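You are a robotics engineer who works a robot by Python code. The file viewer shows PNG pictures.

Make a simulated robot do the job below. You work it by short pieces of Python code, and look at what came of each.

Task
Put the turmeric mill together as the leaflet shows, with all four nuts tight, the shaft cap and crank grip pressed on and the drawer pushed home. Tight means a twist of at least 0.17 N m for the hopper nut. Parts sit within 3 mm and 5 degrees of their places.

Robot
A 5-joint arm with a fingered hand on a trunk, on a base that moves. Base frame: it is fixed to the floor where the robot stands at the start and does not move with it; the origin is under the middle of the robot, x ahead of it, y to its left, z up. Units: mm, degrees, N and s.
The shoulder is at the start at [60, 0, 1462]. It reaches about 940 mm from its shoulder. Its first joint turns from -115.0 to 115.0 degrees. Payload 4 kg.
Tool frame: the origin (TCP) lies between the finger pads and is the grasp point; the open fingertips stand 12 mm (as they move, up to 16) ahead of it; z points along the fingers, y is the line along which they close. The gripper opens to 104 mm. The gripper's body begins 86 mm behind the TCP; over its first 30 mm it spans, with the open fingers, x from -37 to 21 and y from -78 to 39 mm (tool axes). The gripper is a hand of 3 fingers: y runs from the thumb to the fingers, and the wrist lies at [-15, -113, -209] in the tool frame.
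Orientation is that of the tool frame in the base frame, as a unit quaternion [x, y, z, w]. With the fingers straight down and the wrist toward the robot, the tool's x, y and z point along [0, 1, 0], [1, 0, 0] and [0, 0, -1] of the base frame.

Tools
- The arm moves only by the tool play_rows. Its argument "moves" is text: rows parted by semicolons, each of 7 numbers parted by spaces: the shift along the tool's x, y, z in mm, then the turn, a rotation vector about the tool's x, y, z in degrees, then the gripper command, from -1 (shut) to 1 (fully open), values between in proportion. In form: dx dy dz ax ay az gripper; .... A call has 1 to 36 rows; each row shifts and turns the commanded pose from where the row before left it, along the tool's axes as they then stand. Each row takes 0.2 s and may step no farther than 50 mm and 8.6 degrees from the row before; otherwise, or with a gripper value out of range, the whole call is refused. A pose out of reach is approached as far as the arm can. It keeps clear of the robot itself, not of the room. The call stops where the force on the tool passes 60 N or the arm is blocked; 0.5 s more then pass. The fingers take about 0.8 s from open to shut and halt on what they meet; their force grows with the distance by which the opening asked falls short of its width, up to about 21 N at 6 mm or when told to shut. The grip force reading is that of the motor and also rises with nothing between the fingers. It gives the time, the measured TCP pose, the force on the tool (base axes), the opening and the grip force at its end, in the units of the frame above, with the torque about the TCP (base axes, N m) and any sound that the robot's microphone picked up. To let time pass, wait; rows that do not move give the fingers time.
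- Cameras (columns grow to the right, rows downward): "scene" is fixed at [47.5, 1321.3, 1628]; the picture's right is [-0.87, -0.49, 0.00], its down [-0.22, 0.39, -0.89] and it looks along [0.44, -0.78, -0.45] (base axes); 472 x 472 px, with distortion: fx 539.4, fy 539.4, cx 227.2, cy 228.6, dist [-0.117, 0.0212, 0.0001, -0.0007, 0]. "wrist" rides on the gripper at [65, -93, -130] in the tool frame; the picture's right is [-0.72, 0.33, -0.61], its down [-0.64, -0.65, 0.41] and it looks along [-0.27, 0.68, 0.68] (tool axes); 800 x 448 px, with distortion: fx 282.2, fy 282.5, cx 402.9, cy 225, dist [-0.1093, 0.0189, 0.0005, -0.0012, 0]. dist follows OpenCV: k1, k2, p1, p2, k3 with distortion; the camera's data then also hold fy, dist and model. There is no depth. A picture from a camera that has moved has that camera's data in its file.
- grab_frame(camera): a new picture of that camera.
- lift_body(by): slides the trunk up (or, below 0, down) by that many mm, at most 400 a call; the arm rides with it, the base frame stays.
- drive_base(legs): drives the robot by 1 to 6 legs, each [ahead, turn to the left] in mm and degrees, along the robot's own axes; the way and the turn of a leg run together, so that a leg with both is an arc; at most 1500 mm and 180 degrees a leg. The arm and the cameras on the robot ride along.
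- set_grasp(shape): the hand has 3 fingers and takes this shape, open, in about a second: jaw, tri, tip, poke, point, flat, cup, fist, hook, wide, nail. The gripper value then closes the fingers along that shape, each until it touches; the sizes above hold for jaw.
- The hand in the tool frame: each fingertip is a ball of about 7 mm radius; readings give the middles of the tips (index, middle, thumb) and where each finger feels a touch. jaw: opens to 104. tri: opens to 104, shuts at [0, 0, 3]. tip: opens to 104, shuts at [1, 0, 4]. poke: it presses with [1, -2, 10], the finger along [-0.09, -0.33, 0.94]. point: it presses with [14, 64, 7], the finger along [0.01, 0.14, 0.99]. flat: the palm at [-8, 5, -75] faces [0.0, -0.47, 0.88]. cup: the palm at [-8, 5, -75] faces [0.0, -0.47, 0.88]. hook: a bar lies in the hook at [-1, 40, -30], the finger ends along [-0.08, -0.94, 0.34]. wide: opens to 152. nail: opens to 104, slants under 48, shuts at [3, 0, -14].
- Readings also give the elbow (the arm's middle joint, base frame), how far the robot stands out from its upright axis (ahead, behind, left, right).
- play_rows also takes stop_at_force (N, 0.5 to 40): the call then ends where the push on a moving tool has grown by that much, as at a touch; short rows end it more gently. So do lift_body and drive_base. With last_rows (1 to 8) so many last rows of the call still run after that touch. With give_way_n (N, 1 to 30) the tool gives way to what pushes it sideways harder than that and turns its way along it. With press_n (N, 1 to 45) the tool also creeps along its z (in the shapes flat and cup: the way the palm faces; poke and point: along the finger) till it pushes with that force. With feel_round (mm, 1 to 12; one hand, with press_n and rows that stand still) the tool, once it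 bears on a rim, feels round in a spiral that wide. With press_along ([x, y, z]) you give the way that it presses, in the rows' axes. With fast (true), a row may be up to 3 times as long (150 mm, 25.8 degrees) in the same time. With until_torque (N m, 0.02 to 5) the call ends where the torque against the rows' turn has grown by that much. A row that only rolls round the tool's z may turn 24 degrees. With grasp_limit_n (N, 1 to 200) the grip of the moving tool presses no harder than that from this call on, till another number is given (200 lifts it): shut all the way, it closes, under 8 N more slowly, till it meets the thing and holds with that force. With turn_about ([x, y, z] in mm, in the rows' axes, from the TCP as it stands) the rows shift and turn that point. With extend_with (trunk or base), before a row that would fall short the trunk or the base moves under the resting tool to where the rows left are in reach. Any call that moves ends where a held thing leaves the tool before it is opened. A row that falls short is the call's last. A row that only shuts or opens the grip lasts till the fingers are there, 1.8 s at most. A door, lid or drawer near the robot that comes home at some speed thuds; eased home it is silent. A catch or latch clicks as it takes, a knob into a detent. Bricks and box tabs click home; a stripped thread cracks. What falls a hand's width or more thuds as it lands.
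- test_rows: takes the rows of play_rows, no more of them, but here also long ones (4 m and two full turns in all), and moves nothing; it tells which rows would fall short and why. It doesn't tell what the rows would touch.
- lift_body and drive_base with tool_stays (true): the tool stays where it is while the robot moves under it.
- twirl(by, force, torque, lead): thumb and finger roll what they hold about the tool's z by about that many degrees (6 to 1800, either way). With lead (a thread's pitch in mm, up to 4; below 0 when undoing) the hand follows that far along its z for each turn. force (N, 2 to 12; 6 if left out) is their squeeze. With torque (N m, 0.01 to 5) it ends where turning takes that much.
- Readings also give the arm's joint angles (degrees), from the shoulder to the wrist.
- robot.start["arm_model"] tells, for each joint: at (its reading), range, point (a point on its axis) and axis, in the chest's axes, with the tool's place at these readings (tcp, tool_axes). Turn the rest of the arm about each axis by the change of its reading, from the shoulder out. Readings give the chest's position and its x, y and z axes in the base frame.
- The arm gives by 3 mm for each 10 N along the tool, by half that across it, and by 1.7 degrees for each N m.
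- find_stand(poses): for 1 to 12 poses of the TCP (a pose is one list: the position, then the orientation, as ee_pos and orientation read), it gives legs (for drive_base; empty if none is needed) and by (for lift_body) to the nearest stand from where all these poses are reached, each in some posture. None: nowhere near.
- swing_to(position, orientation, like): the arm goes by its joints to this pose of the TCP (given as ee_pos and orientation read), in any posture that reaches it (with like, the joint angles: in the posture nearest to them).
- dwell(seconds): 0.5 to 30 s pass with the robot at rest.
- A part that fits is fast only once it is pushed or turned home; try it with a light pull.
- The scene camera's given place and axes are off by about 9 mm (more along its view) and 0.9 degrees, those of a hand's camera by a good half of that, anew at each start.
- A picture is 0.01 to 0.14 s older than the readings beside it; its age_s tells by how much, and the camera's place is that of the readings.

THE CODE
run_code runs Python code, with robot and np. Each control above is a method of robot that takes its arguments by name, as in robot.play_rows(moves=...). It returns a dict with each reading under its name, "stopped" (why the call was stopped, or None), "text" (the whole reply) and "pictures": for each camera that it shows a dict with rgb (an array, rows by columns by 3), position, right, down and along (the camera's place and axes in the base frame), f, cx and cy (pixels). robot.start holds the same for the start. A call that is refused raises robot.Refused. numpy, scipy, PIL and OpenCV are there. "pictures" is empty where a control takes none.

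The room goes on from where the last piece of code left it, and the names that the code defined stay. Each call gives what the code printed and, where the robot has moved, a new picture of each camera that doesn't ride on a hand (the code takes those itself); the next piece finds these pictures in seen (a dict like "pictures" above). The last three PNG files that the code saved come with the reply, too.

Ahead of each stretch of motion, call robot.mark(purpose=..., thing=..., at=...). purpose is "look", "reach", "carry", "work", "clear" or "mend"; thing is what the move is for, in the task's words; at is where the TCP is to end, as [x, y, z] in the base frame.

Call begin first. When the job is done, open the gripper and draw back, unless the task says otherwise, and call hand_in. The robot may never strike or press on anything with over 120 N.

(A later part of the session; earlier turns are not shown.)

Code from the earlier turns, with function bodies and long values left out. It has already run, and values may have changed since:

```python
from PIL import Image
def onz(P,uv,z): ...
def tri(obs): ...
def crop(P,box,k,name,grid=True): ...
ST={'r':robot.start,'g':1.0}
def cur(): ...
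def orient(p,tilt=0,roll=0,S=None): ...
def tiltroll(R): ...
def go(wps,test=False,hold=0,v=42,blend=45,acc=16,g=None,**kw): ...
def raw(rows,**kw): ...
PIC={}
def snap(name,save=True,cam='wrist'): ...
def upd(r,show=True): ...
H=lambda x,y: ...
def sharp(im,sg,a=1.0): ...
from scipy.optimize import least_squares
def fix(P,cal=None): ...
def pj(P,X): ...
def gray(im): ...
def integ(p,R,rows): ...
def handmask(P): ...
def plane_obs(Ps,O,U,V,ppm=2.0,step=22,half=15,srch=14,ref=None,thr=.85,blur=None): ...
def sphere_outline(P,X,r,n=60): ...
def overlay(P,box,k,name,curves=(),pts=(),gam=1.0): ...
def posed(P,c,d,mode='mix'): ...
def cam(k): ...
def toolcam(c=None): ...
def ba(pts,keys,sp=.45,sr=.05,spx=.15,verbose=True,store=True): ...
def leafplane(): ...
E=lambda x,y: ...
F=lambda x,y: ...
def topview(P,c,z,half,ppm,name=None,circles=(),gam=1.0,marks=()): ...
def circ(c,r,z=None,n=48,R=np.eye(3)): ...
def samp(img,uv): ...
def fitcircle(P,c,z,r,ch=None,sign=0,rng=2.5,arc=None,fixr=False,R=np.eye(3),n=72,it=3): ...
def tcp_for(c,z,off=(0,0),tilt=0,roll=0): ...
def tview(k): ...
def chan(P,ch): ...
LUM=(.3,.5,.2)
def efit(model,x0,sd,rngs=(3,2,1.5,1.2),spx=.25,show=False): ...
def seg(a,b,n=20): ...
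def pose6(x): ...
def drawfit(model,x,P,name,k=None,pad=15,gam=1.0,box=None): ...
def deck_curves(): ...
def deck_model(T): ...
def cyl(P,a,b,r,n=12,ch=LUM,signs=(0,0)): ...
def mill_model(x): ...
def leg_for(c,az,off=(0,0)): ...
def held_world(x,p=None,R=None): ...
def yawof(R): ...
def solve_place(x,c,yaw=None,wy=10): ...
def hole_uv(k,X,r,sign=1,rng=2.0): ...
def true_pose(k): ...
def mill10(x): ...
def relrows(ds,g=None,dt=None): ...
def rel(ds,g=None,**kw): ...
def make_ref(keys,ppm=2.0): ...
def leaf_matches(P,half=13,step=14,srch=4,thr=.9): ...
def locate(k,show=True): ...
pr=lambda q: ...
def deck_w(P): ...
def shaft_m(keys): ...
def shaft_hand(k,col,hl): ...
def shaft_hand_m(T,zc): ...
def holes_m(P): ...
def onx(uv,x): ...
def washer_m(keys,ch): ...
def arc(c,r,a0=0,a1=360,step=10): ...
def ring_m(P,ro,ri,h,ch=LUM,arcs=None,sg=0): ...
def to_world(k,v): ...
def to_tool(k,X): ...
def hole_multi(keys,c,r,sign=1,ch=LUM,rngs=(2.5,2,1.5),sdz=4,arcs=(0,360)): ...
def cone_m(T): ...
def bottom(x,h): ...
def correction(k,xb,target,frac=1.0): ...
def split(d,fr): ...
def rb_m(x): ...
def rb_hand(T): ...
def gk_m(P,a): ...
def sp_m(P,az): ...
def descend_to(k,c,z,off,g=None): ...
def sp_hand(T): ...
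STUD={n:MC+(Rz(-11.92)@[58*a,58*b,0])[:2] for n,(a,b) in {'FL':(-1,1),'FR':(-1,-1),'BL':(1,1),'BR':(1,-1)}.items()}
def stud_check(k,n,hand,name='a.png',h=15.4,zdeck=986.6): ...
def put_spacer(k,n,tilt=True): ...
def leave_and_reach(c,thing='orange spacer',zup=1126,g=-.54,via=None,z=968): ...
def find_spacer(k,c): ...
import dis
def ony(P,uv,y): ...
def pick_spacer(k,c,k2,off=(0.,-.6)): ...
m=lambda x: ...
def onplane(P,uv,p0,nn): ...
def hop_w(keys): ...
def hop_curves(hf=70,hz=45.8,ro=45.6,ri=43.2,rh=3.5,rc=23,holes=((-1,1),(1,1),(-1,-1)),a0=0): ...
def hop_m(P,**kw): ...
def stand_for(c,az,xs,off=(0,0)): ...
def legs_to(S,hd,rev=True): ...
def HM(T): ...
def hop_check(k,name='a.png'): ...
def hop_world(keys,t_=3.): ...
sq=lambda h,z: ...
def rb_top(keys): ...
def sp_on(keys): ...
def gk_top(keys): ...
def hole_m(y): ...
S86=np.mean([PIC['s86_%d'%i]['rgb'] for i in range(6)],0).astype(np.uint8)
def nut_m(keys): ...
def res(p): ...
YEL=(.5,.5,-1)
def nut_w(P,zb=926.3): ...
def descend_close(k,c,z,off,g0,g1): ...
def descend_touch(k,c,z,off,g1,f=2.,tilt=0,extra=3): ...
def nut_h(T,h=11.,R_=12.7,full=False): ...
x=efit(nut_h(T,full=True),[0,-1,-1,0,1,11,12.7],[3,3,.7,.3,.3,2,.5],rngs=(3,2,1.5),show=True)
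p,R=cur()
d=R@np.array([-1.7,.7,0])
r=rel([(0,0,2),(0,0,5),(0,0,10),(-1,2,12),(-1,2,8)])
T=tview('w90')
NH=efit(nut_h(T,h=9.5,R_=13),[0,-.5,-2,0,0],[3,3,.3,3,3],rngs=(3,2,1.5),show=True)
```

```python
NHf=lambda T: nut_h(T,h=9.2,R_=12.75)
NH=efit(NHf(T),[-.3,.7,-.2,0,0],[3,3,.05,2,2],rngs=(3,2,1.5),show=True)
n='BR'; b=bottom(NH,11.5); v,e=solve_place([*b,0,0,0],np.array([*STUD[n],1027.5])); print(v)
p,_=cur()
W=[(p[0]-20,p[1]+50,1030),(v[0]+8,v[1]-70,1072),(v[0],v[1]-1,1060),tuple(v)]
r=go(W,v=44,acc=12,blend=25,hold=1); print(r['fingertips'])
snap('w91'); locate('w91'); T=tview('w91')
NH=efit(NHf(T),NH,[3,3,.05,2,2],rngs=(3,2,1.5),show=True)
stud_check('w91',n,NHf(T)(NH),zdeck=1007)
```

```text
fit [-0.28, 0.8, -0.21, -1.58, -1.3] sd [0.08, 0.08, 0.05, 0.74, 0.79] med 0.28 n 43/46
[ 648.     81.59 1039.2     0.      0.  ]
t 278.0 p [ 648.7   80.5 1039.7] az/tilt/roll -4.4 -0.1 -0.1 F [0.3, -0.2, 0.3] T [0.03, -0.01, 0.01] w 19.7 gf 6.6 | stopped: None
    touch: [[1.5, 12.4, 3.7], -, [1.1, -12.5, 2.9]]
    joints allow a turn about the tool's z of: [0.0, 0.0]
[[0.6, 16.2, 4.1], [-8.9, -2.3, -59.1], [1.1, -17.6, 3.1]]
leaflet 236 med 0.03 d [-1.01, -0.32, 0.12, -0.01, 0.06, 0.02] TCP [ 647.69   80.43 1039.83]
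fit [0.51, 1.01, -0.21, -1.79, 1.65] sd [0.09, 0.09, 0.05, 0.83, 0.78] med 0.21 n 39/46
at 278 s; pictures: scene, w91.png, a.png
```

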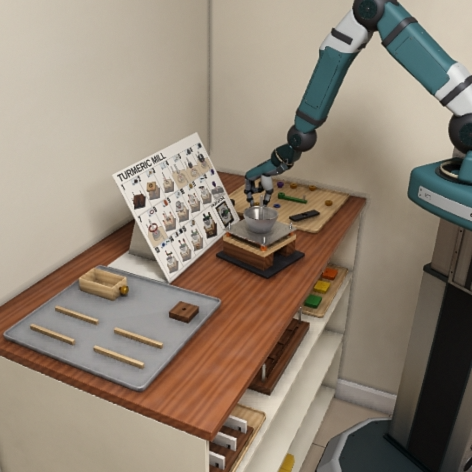

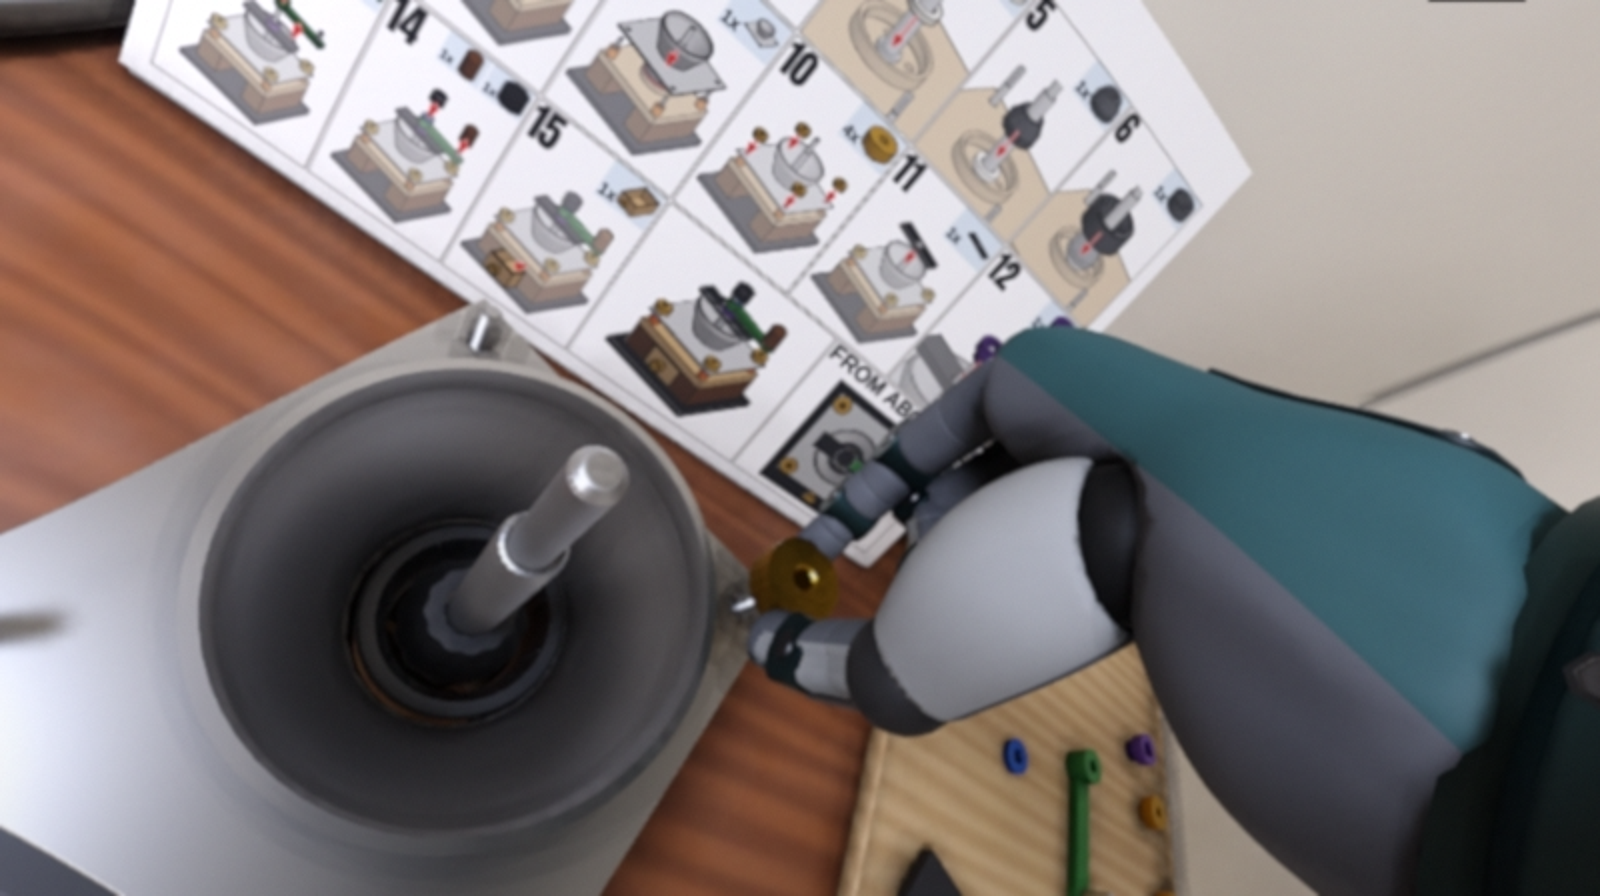

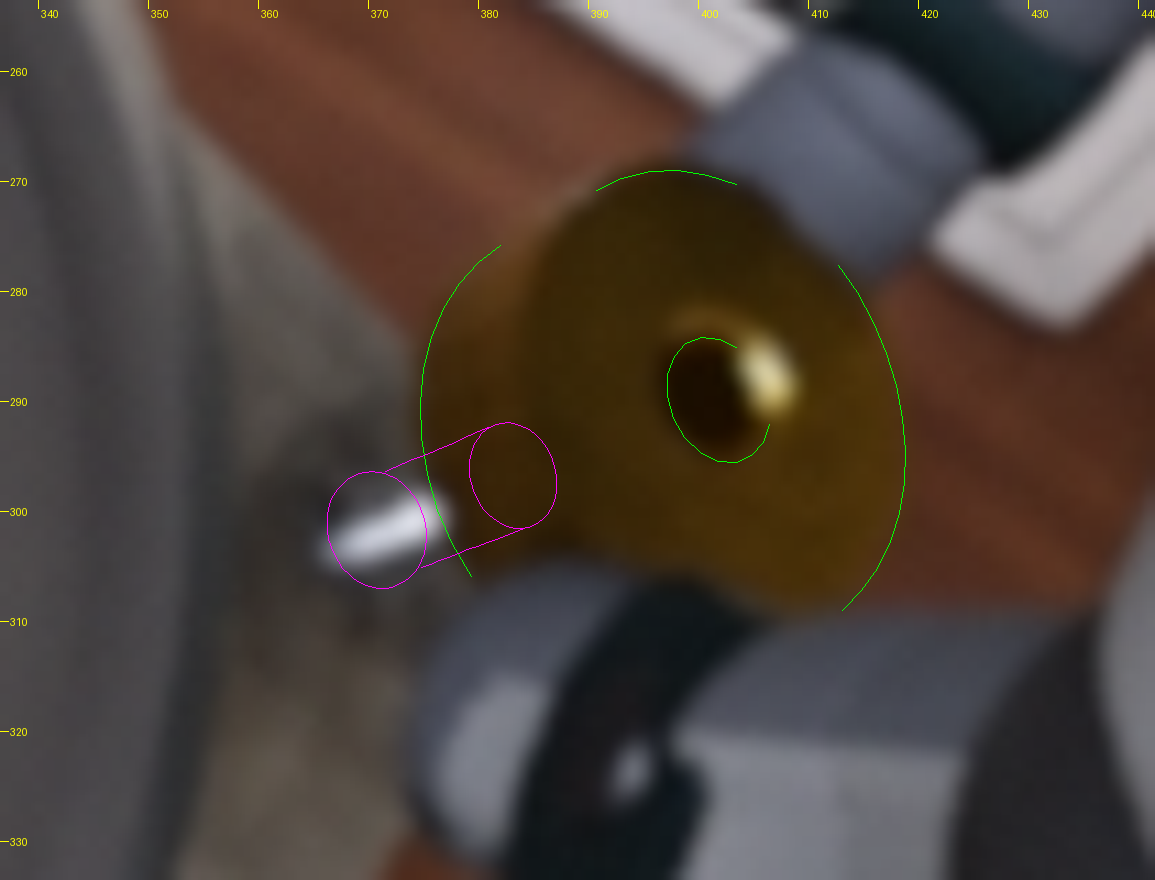

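```python
r=rel([(.2,.4,-2),(0,0,-2)]+[(0,0,-1)]*12,stop_at_force=2.)
snap('w92',save=False); locate('w92'); T=tview('w92')
NH=efit(NHf(T),NH,[3,3,.05,3,3],rngs=(3,2,1.5),show=True)
stud_check('w92',n,NHf(T)(NH),zdeck=1007); print(to_tool('w92',np.array([*STUD[n],1021.5])),r['fingertips'])
```

```text
t 281.1 p [ 648.3   81.5 1027.8] az/tilt/roll -4.3 -0.1 -0.1 F [-0.6, 0.9, -0.5] T [-0.04, -0.03, 0.0] w 19.7 gf 7.0 | stopped: stopped in row 13: the force on the tool changed by as much as was asked; the commanded pose now lies on the row's line, as far along as the tool got
    touch: [[0.4, 12.1, 4.8], -, [0.5, -12.0, 2.4]]
    joints allow a turn about the tool's z of: [0.0, 0.0]
    stopped in row 13: the force on the tool changed by as much as was asked; the commanded pose now lies on the row's line, as far along as the tool got
leaflet 216 med 0.04 d [-1.08, -0.02, 0.29, 0.06, 0.0, -0.04] TCP [ 648.23   80.82 1027.53]
fit [0.84, 1.47, -0.21, -6.39, 4.16] sd [0.08, 0.09, 0.05, 0.85, 0.78] med 0.23 n 41/46
[-0.29  1.23 -6.04] [[0.6, 16.2, 4.1], [-8.9, -2.3, -59.1], [-0.2, -18.5, 2.0]]
at 281 s; pictures: scene, a.png
```

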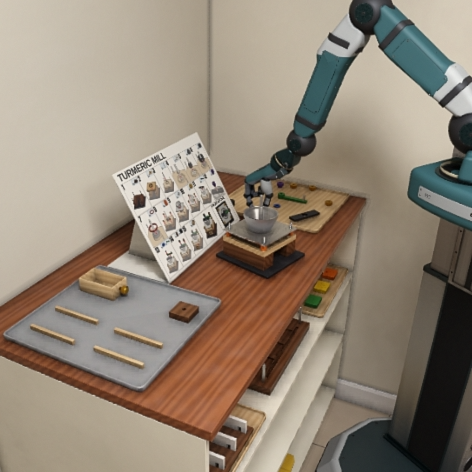

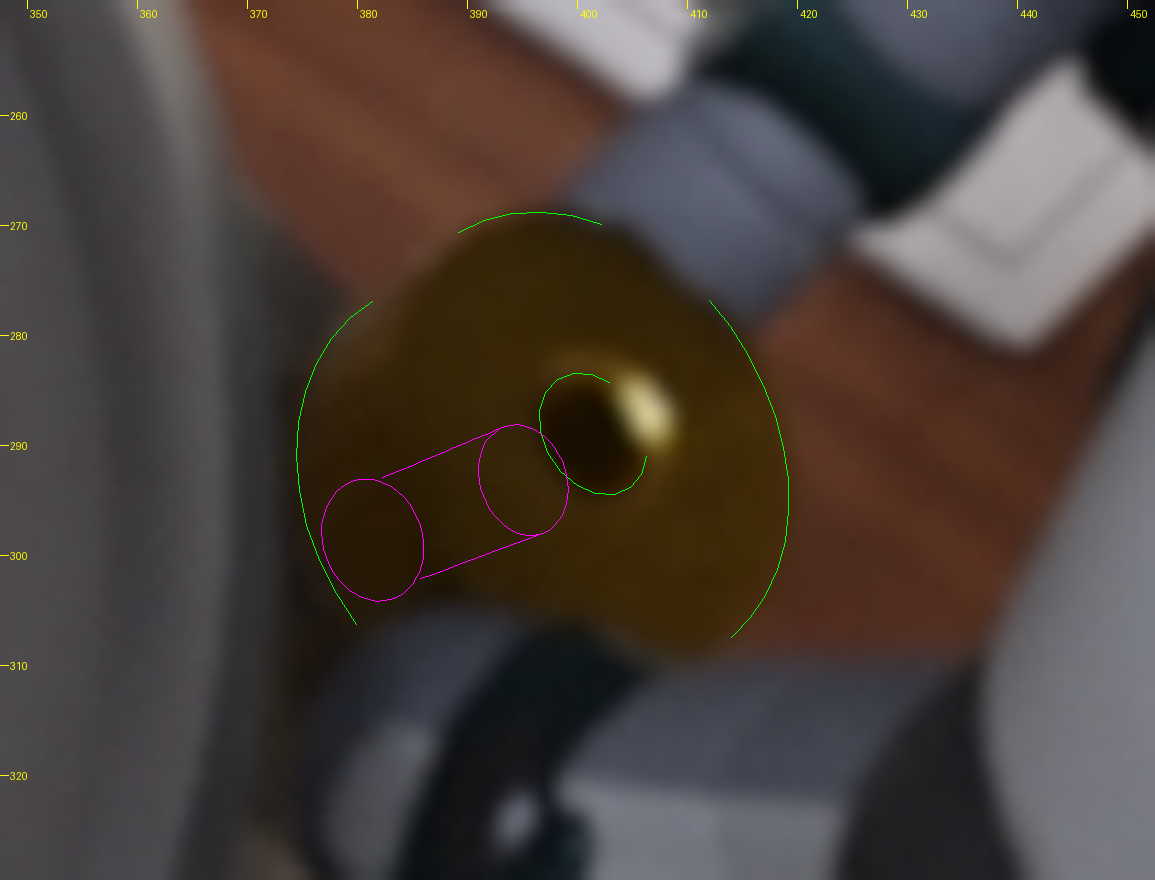

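```python
robot.mark(purpose='work',thing='nut',at=[*STUD[n],1019])
r=upd(robot.twirl(by=360,force=6,torque=0.1,lead=2)); print(r['text'])
snap('w93'); locate('w93')
```

```text
t 301.6 p [ 648.3   81.6 1024.6] az/tilt/roll -4.2 -0.2 -0.0 F [-0.6, -0.4, -1.5] T [-0.03, -0.02, -0.02] w 26.2 gf 0.1 | stopped: None
    fingers rolled: 358.0
    strokes: 10
time_s: 301.6
ee_pos: [648.3, 81.6, 1024.6]
orientation: [0.733, 0.681, -0.001, -0.001]
wrist_force: [-0.6, -0.4, -1.5]
torque: [-0.03, -0.02, -0.02]
width: 26.2
grasp_force: 0.1
shape: tip
fingertips: [[6.8, 18.7, 4.4], [-9.5, -2.8, -51.8], [-5.8, -19.0, 2.5]]
joint angles: [66.8, 44.2, 0.0, 117.4, 0.0, -18.5, -0.1]
elbow: [387.4, 85.2, 1561.1]
trunk travel left (down, up): [-856.0, 134.0]
robot x, y, heading: [95.7, 49.7, 62.6]
stands out: [317.0, 286.0, 326.0, 523.0]
chest position: [97.4, 51.6, 1343.0]
chest axes: [[0.4623, 0.8867, 0.0], [-0.8867, 0.4623, 0.0001], [0.0001, 0.0, 1.0]]
fingers rolled: 358.0
strokes: 10
leaflet 209 med 0.04 d [-0.39, 0.3, 0.52, -0.01, -0.01, 0.02] TCP [ 648.13   81.5  1026.03]
at 302 s; pictures: scene, w93.png
```

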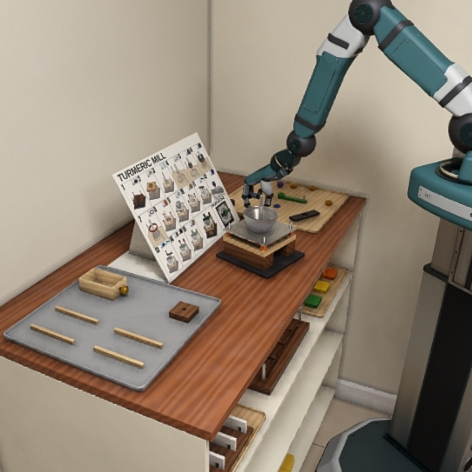

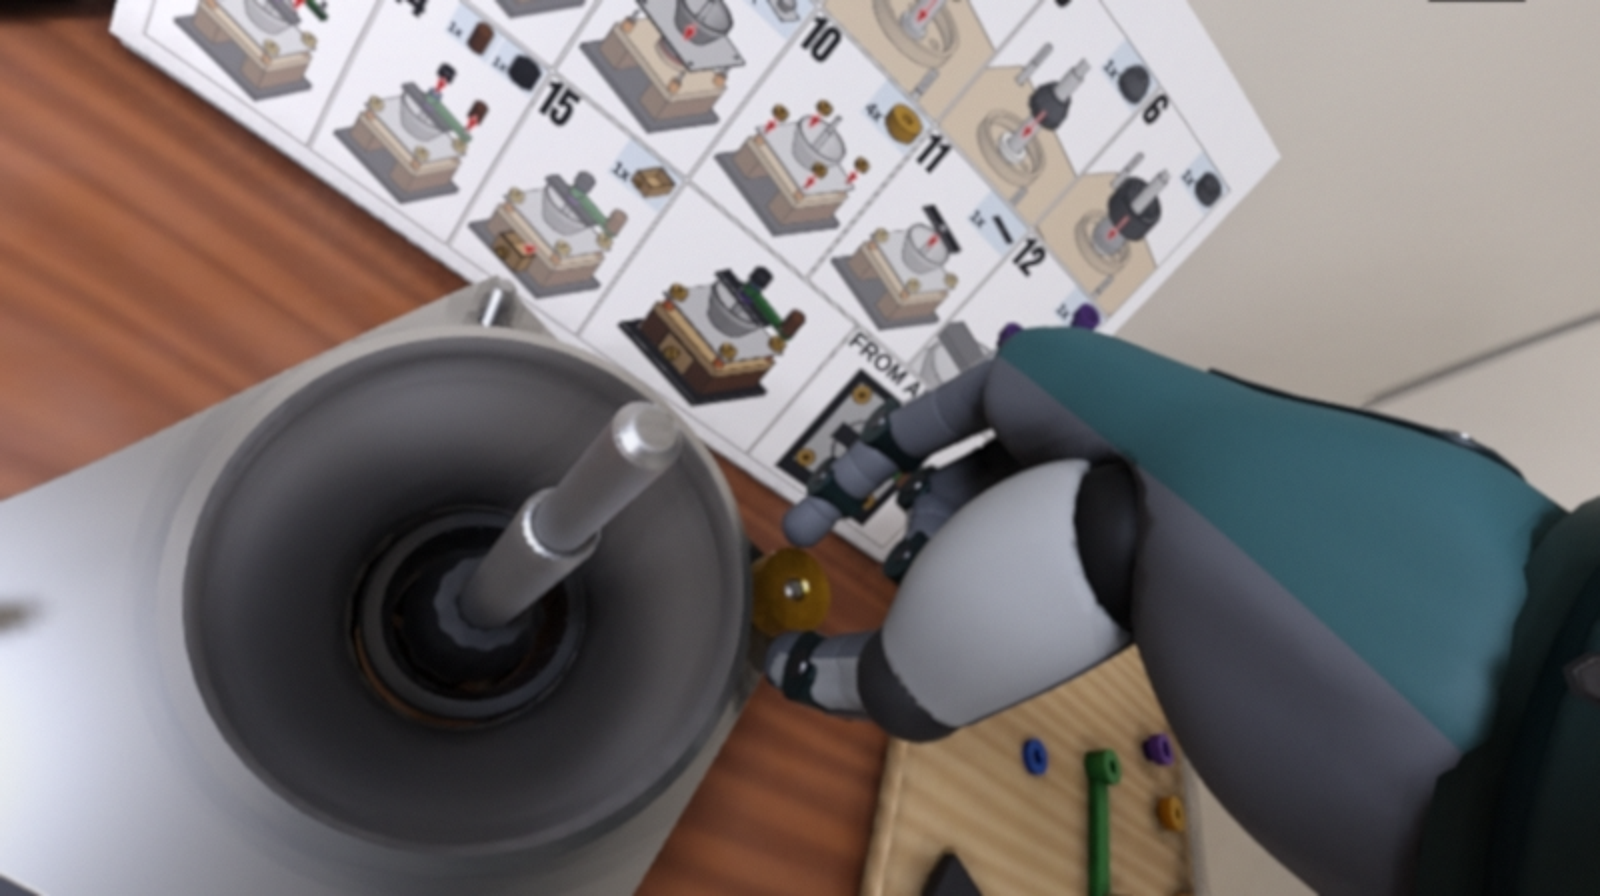

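```python
def nut_on(k,n,z0,name=None,sd=.25,arcs=((-100,100),)):
    P=cam(k)
    def m(x):
        c=np.array(x[:3]); a=np.degrees(np.arctan2(c[1]-P['position'][1],c[0]-P['position'][0]))
        return [(P,arc(c,x[3],a+a0,a+a1,8),0,YEL) for a0,a1 in arcs]
    x=efit(m,[*STUD[n],z0,12.8],[sd,sd,5,.3],rngs=(4,3,2,1.5),show=True)
    if name:
        c=pj(P,x[:3]); overlay(PIC[k],(c[0]-40,c[1]-35,c[0]+35,c[1]+40),12,name,[pj(P,X) for _,X,_,_ in m(x)]+[(pj(P,circ(STUD[n],3,1021.5)),1),(pj(P,circ(x[:2],x[3],x[2]-9)),2)],gam=.7)
    return x
nut_on('w92',n,1027,'a.png',arcs=((-70,20),(60,100))); nut_on('w93',n,1023,'b.png')
```

```text
fit [647.81, 81.8, 1028.7, 12.53] sd [0.2, 0.19, 0.4, 0.2] med 0.16 n 15/18
fit [647.9, 81.96, 1021.35, 12.95] sd [0.19, 0.18, 0.34, 0.1] med 0.17 n 22/26
at 302 s; pictures: a.png, b.png
```

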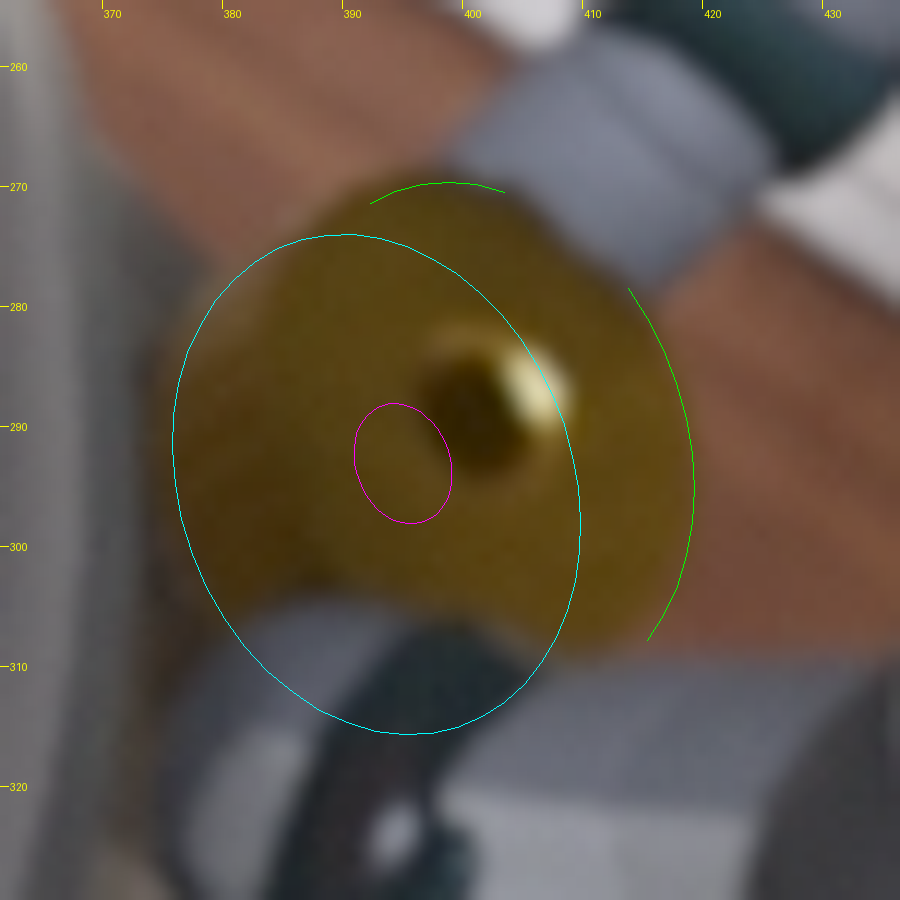

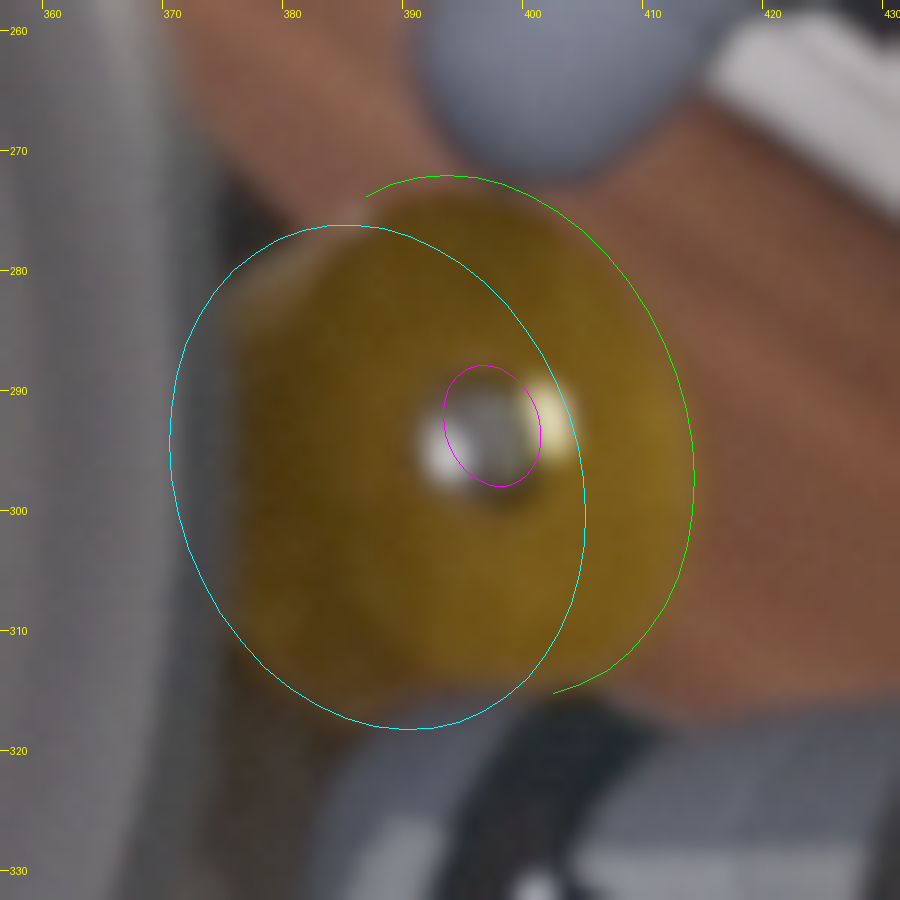

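```python
print(ST['g'])
ST['g']=-.42
r=rel([(0,0,-2.5),(0,0,-2.5),(0,0,-1.5)],stop_at_force=2.5); print(r['fingertips'])
snap('w94',save=False); locate('w94')
r=upd(robot.twirl(by=720,force=8,torque=0.22,lead=0.1)); print(r['text'])
snap('w95',save=False); locate('w95'); nut_on('w95',n,1018,'b.png')
```

```text
-1.0
t 302.5 p [ 648.2   80.9 1019.1] az/tilt/roll -4.3 -0.1 -0.1 F [0.2, -0.4, -0.2] T [-0.02, 0.0, -0.03] w 29.6 gf 0.2 | stopped: None
    joints allow a turn about the tool's z of: [0.0, 0.0]
[[0.1, 22.9, 3.3], [-8.8, -2.2, -46.2], [0.0, -23.3, 2.8]]
leaflet 203 med 0.04 d [-0.12, -0.19, 0.4, -0.01, 0.0, -0.01] TCP [ 647.97   81.33 1018.99]
t 340.8 p [ 648.7   82.2 1018. ] az/tilt/roll -4.2 -0.2 -0.0 F [-0.5, -1.0, -0.8] T [0.0, 0.05, -0.01] w 20.8 gf 8.9 | stopped: the wrist has no room to roll
    mean force: [-0.05, -0.03, -0.07]
    touch: [[0.5, 11.3, 3.4], -, [0.1, -13.1, 2.6]]
    fingers rolled: 607.0
    strokes: 15
    stopped: the wrist has no room to roll
time_s: 340.8
ee_pos: [648.7, 82.2, 1018.0]
orientation: [0.733, 0.681, -0.001, -0.001]
wrist_force: [-0.5, -1.0, -0.8]
mean force: [-0.05, -0.03, -0.07]
torque: [0.0, 0.05, -0.01]
width: 20.8
grasp_force: 8.9
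shape: tip
fingertips: [[0.7, 15.7, 4.2], [-8.1, -3.0, -57.7], [0.2, -18.2, 3.1]]
touch: [[0.5, 11.3, 3.4], -, [0.1, -13.1, 2.6]]
joint angles: [66.8, 45.5, 0.0, 116.9, 0.0, -19.3, -0.1]
elbow: [391.4, 83.8, 1556.6]
trunk travel left (down, up): [-856.0, 134.0]
robot x, y, heading: [95.7, 49.7, 62.6]
stands out: [318.0, 286.0, 326.0, 523.0]
chest position: [97.6, 51.6, 1343.0]
chest axes: [[0.4623, 0.8867, -0.0001], [-0.8867, 0.4623, 0.0002], [0.0002, 0.0, 1.0]]
fingers rolled: 607.0
strokes: 15
stopped: the wrist has no room to roll
leaflet 205 med 0.03 d [-0.16, -0.49, 0.7, -0.01, -0.02, -0.01] TCP [ 648.46   81.52 1018.23]
fit [647.59, 81.52, 1019.79, 12.15] sd [0.19, 0.18, 0.35, 0.15] med 0.19 n 19/26
at 341 s; pictures: scene, b.png
```

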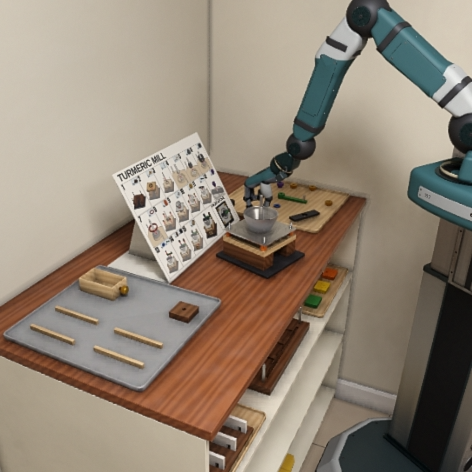

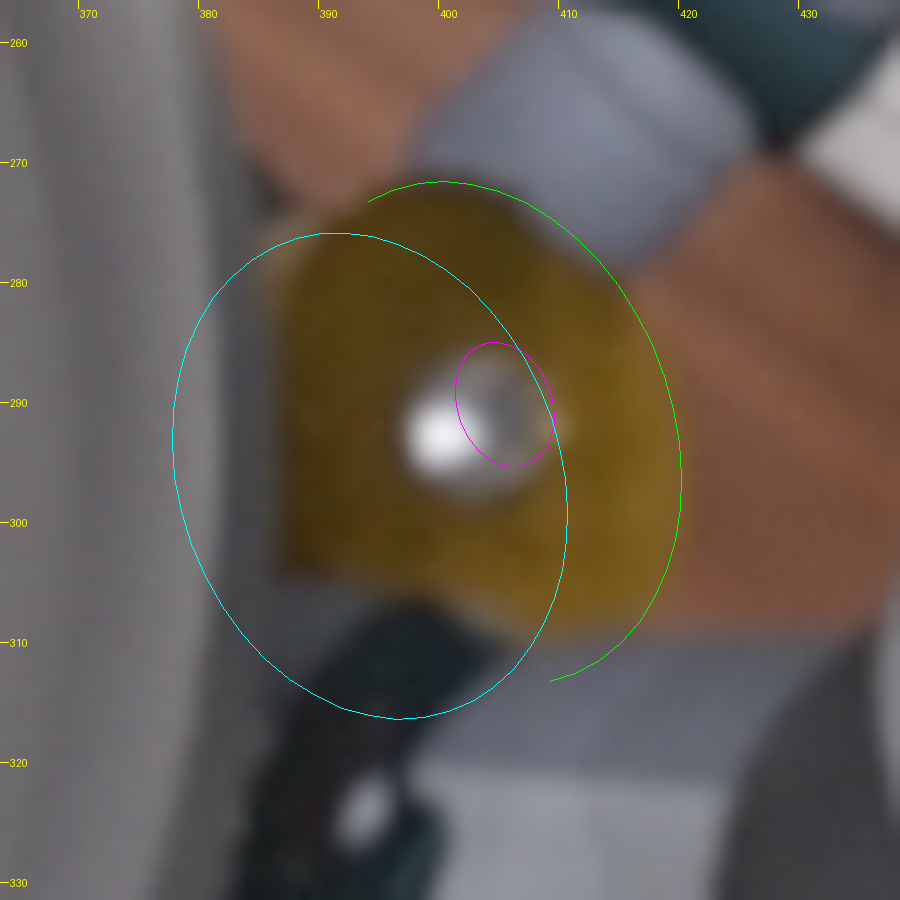

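```python
r=upd(robot.twirl(by=120,force=12,torque=0.2,lead=0.1)); print(r['text'])
snap('w96',save=False); locate('w96'); nut_on('w96',n,1018.5,'b.png')
```

```text
t 351.9 p [ 648.3   82.1 1018.4] az/tilt/roll -4.3 -0.1 -0.1 F [0.0, -1.1, -0.7] T [-0.01, -0.01, 0.0] w 19.9 gf 9.0 | stopped: the wrist has no room to roll
    mean force: [-0.38, -0.1, -0.06]
    touch: [[0.0, 12.7, 4.3], -, [-0.1, -12.5, 2.8]]
    fingers rolled: 65.0
    strokes: 2
    stopped: the wrist has no room to roll
time_s: 351.9
ee_pos: [648.3, 82.1, 1018.4]
orientation: [0.733, 0.681, -0.001, 0.0]
wrist_force: [0.0, -1.1, -0.7]
mean force: [-0.38, -0.1, -0.06]
torque: [-0.01, -0.01, 0.0]
width: 19.9
grasp_force: 9.0
shape: tip
fingertips: [[-0.7, 16.4, 4.1], [-9.0, -3.0, -58.6], [0.2, -18.2, 3.1]]
touch: [[0.0, 12.7, 4.3], -, [-0.1, -12.5, 2.8]]
joint angles: [66.8, 45.4, 0.0, 117.0, 0.0, -19.3, -0.1]
elbow: [391.4, 83.8, 1556.6]
trunk travel left (down, up): [-856.0, 134.0]
robot x, y, heading: [95.7, 49.7, 62.6]
stands out: [317.0, 286.0, 326.0, 523.0]
chest position: [97.5, 51.6, 1343.0]
chest axes: [[0.4623, 0.8867, 0.0], [-0.8867, 0.4623, 0.0001], [0.0001, 0.0, 1.0]]
fingers rolled: 65.0
strokes: 2
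stopped: the wrist has no room to roll
leaflet 206 med 0.04 d [-0.11, -0.53, 0.82, 0.02, 0.01, -0.01] TCP [ 648.06   81.38 1018.63]
fit [647.5, 81.43, 1019.7, 12.2] sd [0.19, 0.18, 0.35, 0.14] med 0.18 n 21/26
at 352 s; pictures: scene, b.png
```

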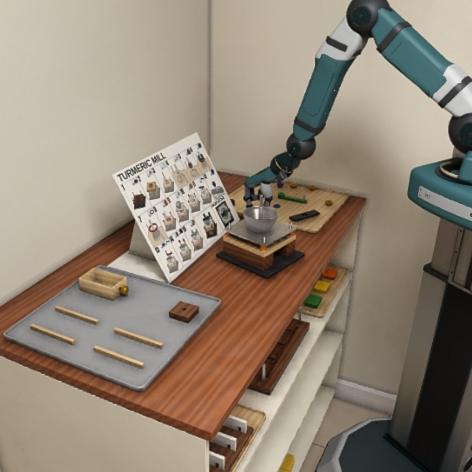

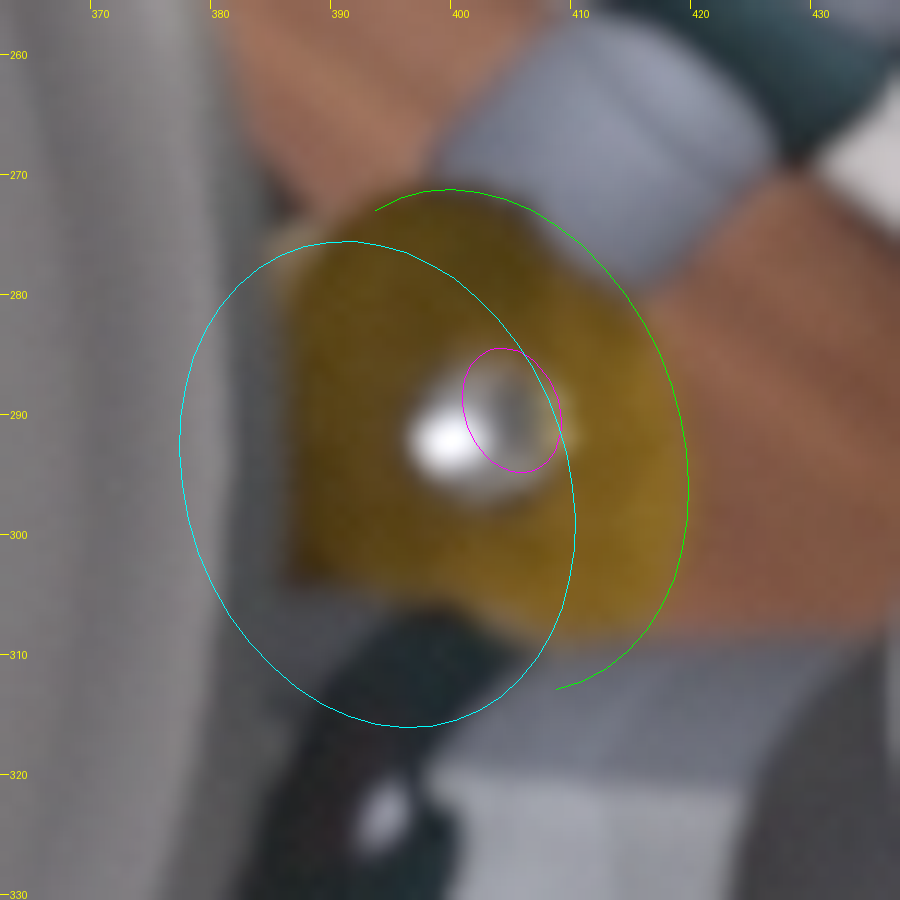

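```python
def yaw_pose(p,dpsi):
    """tilt, roll for a level pinch axis, turned by dpsi from the upright azimuth"""
    R0_=orient(p,0,0); a0=np.degrees(np.arctan2(R0_[1,1],R0_[0,1]))
    def f(v):
        R=orient(p,v[0],v[1]); return [np.degrees(np.arcsin(R[2,1])),np.degrees(np.arctan2(R[1,1],R[0,1]))-a0-dpsi]
    v=least_squares(f,[0,-dpsi/.8]).x; R=orient(p,*v); return v,np.degrees(np.arcsin(R[2,0]))
p,_=cur()
for d in (20,10,5,-5,-10,-20): print(d,yaw_pose(p,d))
print(ST['r']['joint angles'], robot.start['arm_model'])
dis.dis(relrows)
```

```text
20 (array([  2.35, -23.21]), np.float64(-14.46919123863851))
10 (array([  0.56, -11.54]), np.float64(-7.005555554237076))
5 (array([ 0.14, -5.77]), np.float64(-3.478548559179699))
-5 (array([0.14, 5.79]), np.float64(3.490280345787101))
-10 (array([ 0.57, 11.62]), np.float64(7.053807504537703))
-20 (array([ 2.42, 23.53]), np.float64(14.68594457451))
[66.8, 45.4, 0.0, 117.0, 0.0, -19.3, -0.1] {'at': [-1.75, 92.95, 0.0, 137.43, 0.0, -115.17, 2.68], 'range': [[-112.0, 112.0], [-18.0, 155.0], [0.0, 0.0], [2.0, 147.0], [0.0, 0.0], [-115.0, 115.0], [-172.0, 172.0]], 'point': [[60.0, -0.1, -99.9], [60.0, -0.1, 0.1], [161.6, 3.0, -5.2], [396.8, 10.1, -54.7], [333.3, 8.2, -155.8], [147.6, 2.6, -309.6], [210.9, 4.5, -339.4]], 'axis': [[0.0, 0.0001, -1.0], [-0.0305, 0.9995, 0.0001], [0.0, 0.0, 0.0], [-0.0305, 0.9995, 0.0001], [0.0, 0.0, 0.0], [-0.0305, 0.9995, 0.0001], [0.9044, 0.0276, -0.4259]], 'slides': [False, False, False, False, False, False, False], 'tcp': [345.3, 25.4, -441.1], 'tool_axes': [[-0.0105, 0.999, 0.0424], [0.885, -0.0105, 0.4655], [0.4655, 0.0424, -0.884]]}
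  2           RESUME                   0

  4           LOAD_GLOBAL              1 (cur + NULL)
              CALL                     0
              UNPACK_SEQUENCE          2
              STORE_FAST_STORE_FAST   52 (p, R)
              LOAD_GLOBAL              3 (tiltroll + NULL)
              LOAD_FAST                4 (R)
              CALL                     1
              UNPACK_SEQUENCE          2
              STORE_FAST_STORE_FAST   86 (t, ro)
              LOAD_GLOBAL              5 (orient + NULL)
              LOAD_FAST_LOAD_FAST     53 (p, t)
              LOAD_FAST                6 (ro)
              CALL                     3
              STORE_FAST_LOAD_FAST    65 (R, g)
              POP_JUMP_IF_NOT_NONE     9 (to L1)
              LOAD_GLOBAL              6 (ST)
              LOAD_CONST               2 ('g')
              BINARY_SUBSCR
              JUMP_FORWARD             1 (to L2)
      L1:     LOAD_FAST                1 (g)
      L2:     STORE_FAST               1 (g)
              BUILD_LIST               0
              STORE_FAST               7 (rows)

  5           LOAD_FAST                0 (ds)
              GET_ITER
      L3:     FOR_ITER               196 (to L4)
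              STORE_FAST               8 (d)

  6           LOAD_GLOBAL              9 (list + NULL)
              LOAD_FAST                8 (d)
              CALL                     1
              LOAD_CONST               3 (0)
              LOAD_CONST               3 (0)
              LOAD_FAST                1 (g)
              BUILD_LIST               3
              LOAD_GLOBAL             11 (len + NULL)
              LOAD_FAST                8 (d)
              CALL                     1
              LOAD_CONST               4 (3)
              BINARY_OP               10 (-)
              LOAD_CONST               1 (None)
              BINARY_SLICE
              BINARY_OP                0 (+)
              STORE_FAST_LOAD_FAST   131 (d, p)
              LOAD_GLOBAL             12 (np)
              LOAD_ATTR               15 (array + NULL|self)
              LOAD_FAST                8 (d)
              LOAD_CONST               1 (None)
              LOAD_CONST               4 (3)
              BINARY_SLICE
              CALL                     1
              BINARY_OP                0 (+)
              STORE_FAST_LOAD_FAST   149 (q, t)
              LOAD_FAST                8 (d)
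              LOAD_CONST               4 (3)
              BINARY_SUBSCR
              BINARY_OP               13 (+=)
              STORE_FAST_LOAD_FAST    86 (t, ro)
              LOAD_FAST                8 (d)
              LOAD_CONST               5 (4)
              BINARY_SUBSCR
              BINARY_OP               13 (+=)
              STORE_FAST               6 (ro)
              LOAD_GLOBAL              5 (orient + NULL)
              LOAD_FAST_LOAD_FAST    149 (q, t)
              LOAD_FAST                6 (ro)
              CALL                     3
              STORE_FAST_LOAD_FAST   168 (Q, d)
              LOAD_CONST               6 (5)
              BINARY_SUBSCR
              STORE_FAST               1 (g)

  7           LOAD_FAST                7 (rows)
              LOAD_ATTR               17 (append + NULL|self)
              BUILD_LIST               0
              LOAD_FAST                4 (R)
              LOAD_ATTR               18 (T)
              LOAD_FAST_LOAD_FAST    147 (q, p)
              BINARY_OP               10 (-)
              BINARY_OP                4 (@)
              LIST_EXTEND              1
              LOAD_GLOBAL             12 (np)
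              LOAD_ATTR               21 (degrees + NULL|self)
              LOAD_GLOBAL             22 (Rot)
              LOAD_ATTR               25 (from_matrix + NULL|self)
              LOAD_FAST                4 (R)
              LOAD_ATTR               18 (T)
              LOAD_FAST               10 (Q)
              BINARY_OP                4 (@)
              CALL                     1
              LOAD_ATTR               27 (as_rotvec + NULL|self)
              CALL                     0
              CALL                     1
              LIST_EXTEND              1
              LOAD_FAST                1 (g)
              LIST_APPEND              1
              CALL                     1
              POP_TOP
              LOAD_FAST_LOAD_FAST    154 (q, Q)
              STORE_FAST_STORE_FAST   67 (R, p)
              JUMP_BACKWARD          198 (to L3)

  5   L4:     END_FOR
              POP_TOP

  8           LOAD_FAST                7 (rows)
              RETURN_VALUE
at 352 s; pictures: none, as the robot has not moved
```

```python
def turn_rows(psis,g=-1,piv=(.3,-.6,3.5)):
    p,R=cur(); t,ro=tiltroll(R); c=p+orient(p,t,ro)@np.array(piv); out=[]
    for d in psis:
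        v,_=yaw_pose(p,d); q=c-orient(p,*v)@np.array(piv)
        out.append((*(q-p),v[0]-t,v[1]-ro,g)); p,t,ro=q,v[0],v[1]
    return out
def Tz(n=1):
    o=[upd(robot.dwell(seconds=.5),False)['torque'] for _ in range(n)]; return np.array(o)
r=raw([[0,0,0,0,0,0,-1]]*2,grasp_limit_n=200)
r=rel(turn_rows([-2,-4,-6,-8])+[(0,0,0)]*2,until_torque=.22); print(r['fingertips'])
snap('w97')
```

```text
t 352.8 p [ 645.6   84.2 1017.5] az/tilt/roll -4.5 -0.2 -0.4 F [-6.9, 9.5, 0.3] T [0.02, 0.0, -0.06] w 21.7 gf 21.0 | stopped: None
    mean force: [-2.49, 2.58, 0.08]
    touch: [[9.4, 5.3, 1.8], -, [-2.4, -8.7, 1.9]]
    joints allow a turn about the tool's z of: [0.0, 0.0]
t 354.5 p [ 652.    84.5 1018.6] az/tilt/roll -4.9 0.8 9.5 F [5.5, 8.7, 1.7] T [0.0, 0.0, 0.03] w 0.0 gf 21.4 | stopped: None
    mean force: [5.01, 9.6, 2.76]
    joints allow a turn about the tool's z of: [0.0, 0.0]
[[3.1, 3.2, 4.2], [-9.5, -4.2, -51.5], [7.2, -1.2, 1.5]]
at 354 s; pictures: scene, w97.png
```

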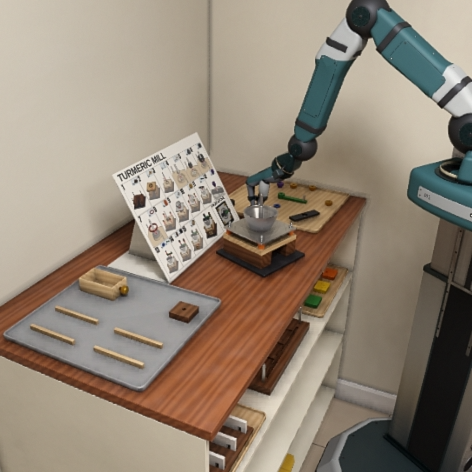

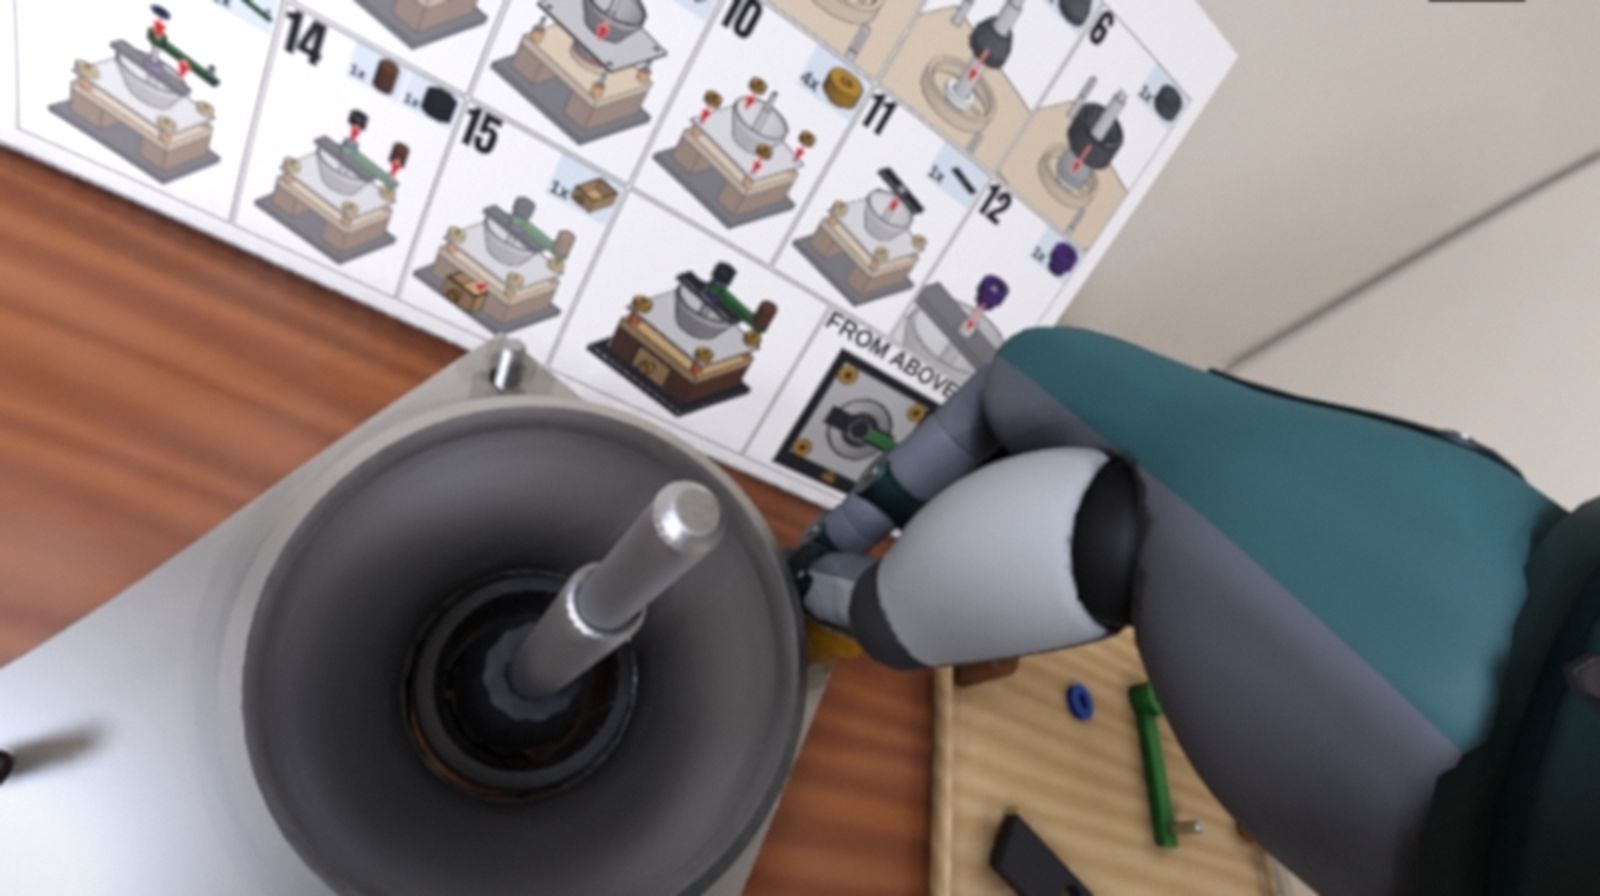

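```python
locate('w97')
def rim_m(keys,rng=((0,360),)):
    def m(x):
        return [(cam(k),arc(x[:3],r_,a0,a1,6),0,LUM) for k in keys for r_ in (x[3],) for a0,a1 in rng]
    return m
for k in ('w93','w96','w97'):
    P=cam(k); print(k, onz(P,H(*{'w93':(648,432),'w96':(0,0),'w97':(688,513)}[k]),1101.4) if k!='w96' else '')
P=cam('w97'); print('BL top',onz(P,H(512,352),1021.5), 'before',onz(cam('w93'),H(500,291),1021.5))
overlay(PIC['w97'],(0,130,480,448),3,'a.png',[pj(P,circ((602.5,151),43.2,1053)),pj(P,circ((602.5,151),45.9,1053)),(pj(P,sq(70,1007)),1)]+[(pj(P,circ(STUD[m_],3,1021.5)),2) for m_ in STUD]+[(pj(P,circ(STUD['BR'],12.7,1019)),3)])
for i in range(6): snap('s97_%d'%i,cam='scene',save=False)
S97=np.mean([PIC['s97_%d'%i]['rgb'] for i in range(6)],0).astype(np.uint8)
a=crop(S86,(205,185,315,285),7,'t.png'); b=crop(S97,(205,185,315,285),7,'t.png'); im=Image.new('RGB',(1540,700)); im.paste(a,(0,0)); im.paste(b,(770,0)); im.save('t.png')
```

```text
leaflet 222 med 0.03 d [-0.78, -0.64, 0.83, 0.06, -0.02, 0.04] TCP [ 650.87   83.68 1019.43]
w93 [ 603.68  150.31 1101.4 ]
w96 
w97 [ 606.8   143.61 1101.4 ]
BL top [ 676.33  183.08 1021.5 ] before [ 669.56  195.84 1021.5 ]
at 354 s; pictures: a.png, t.png
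```

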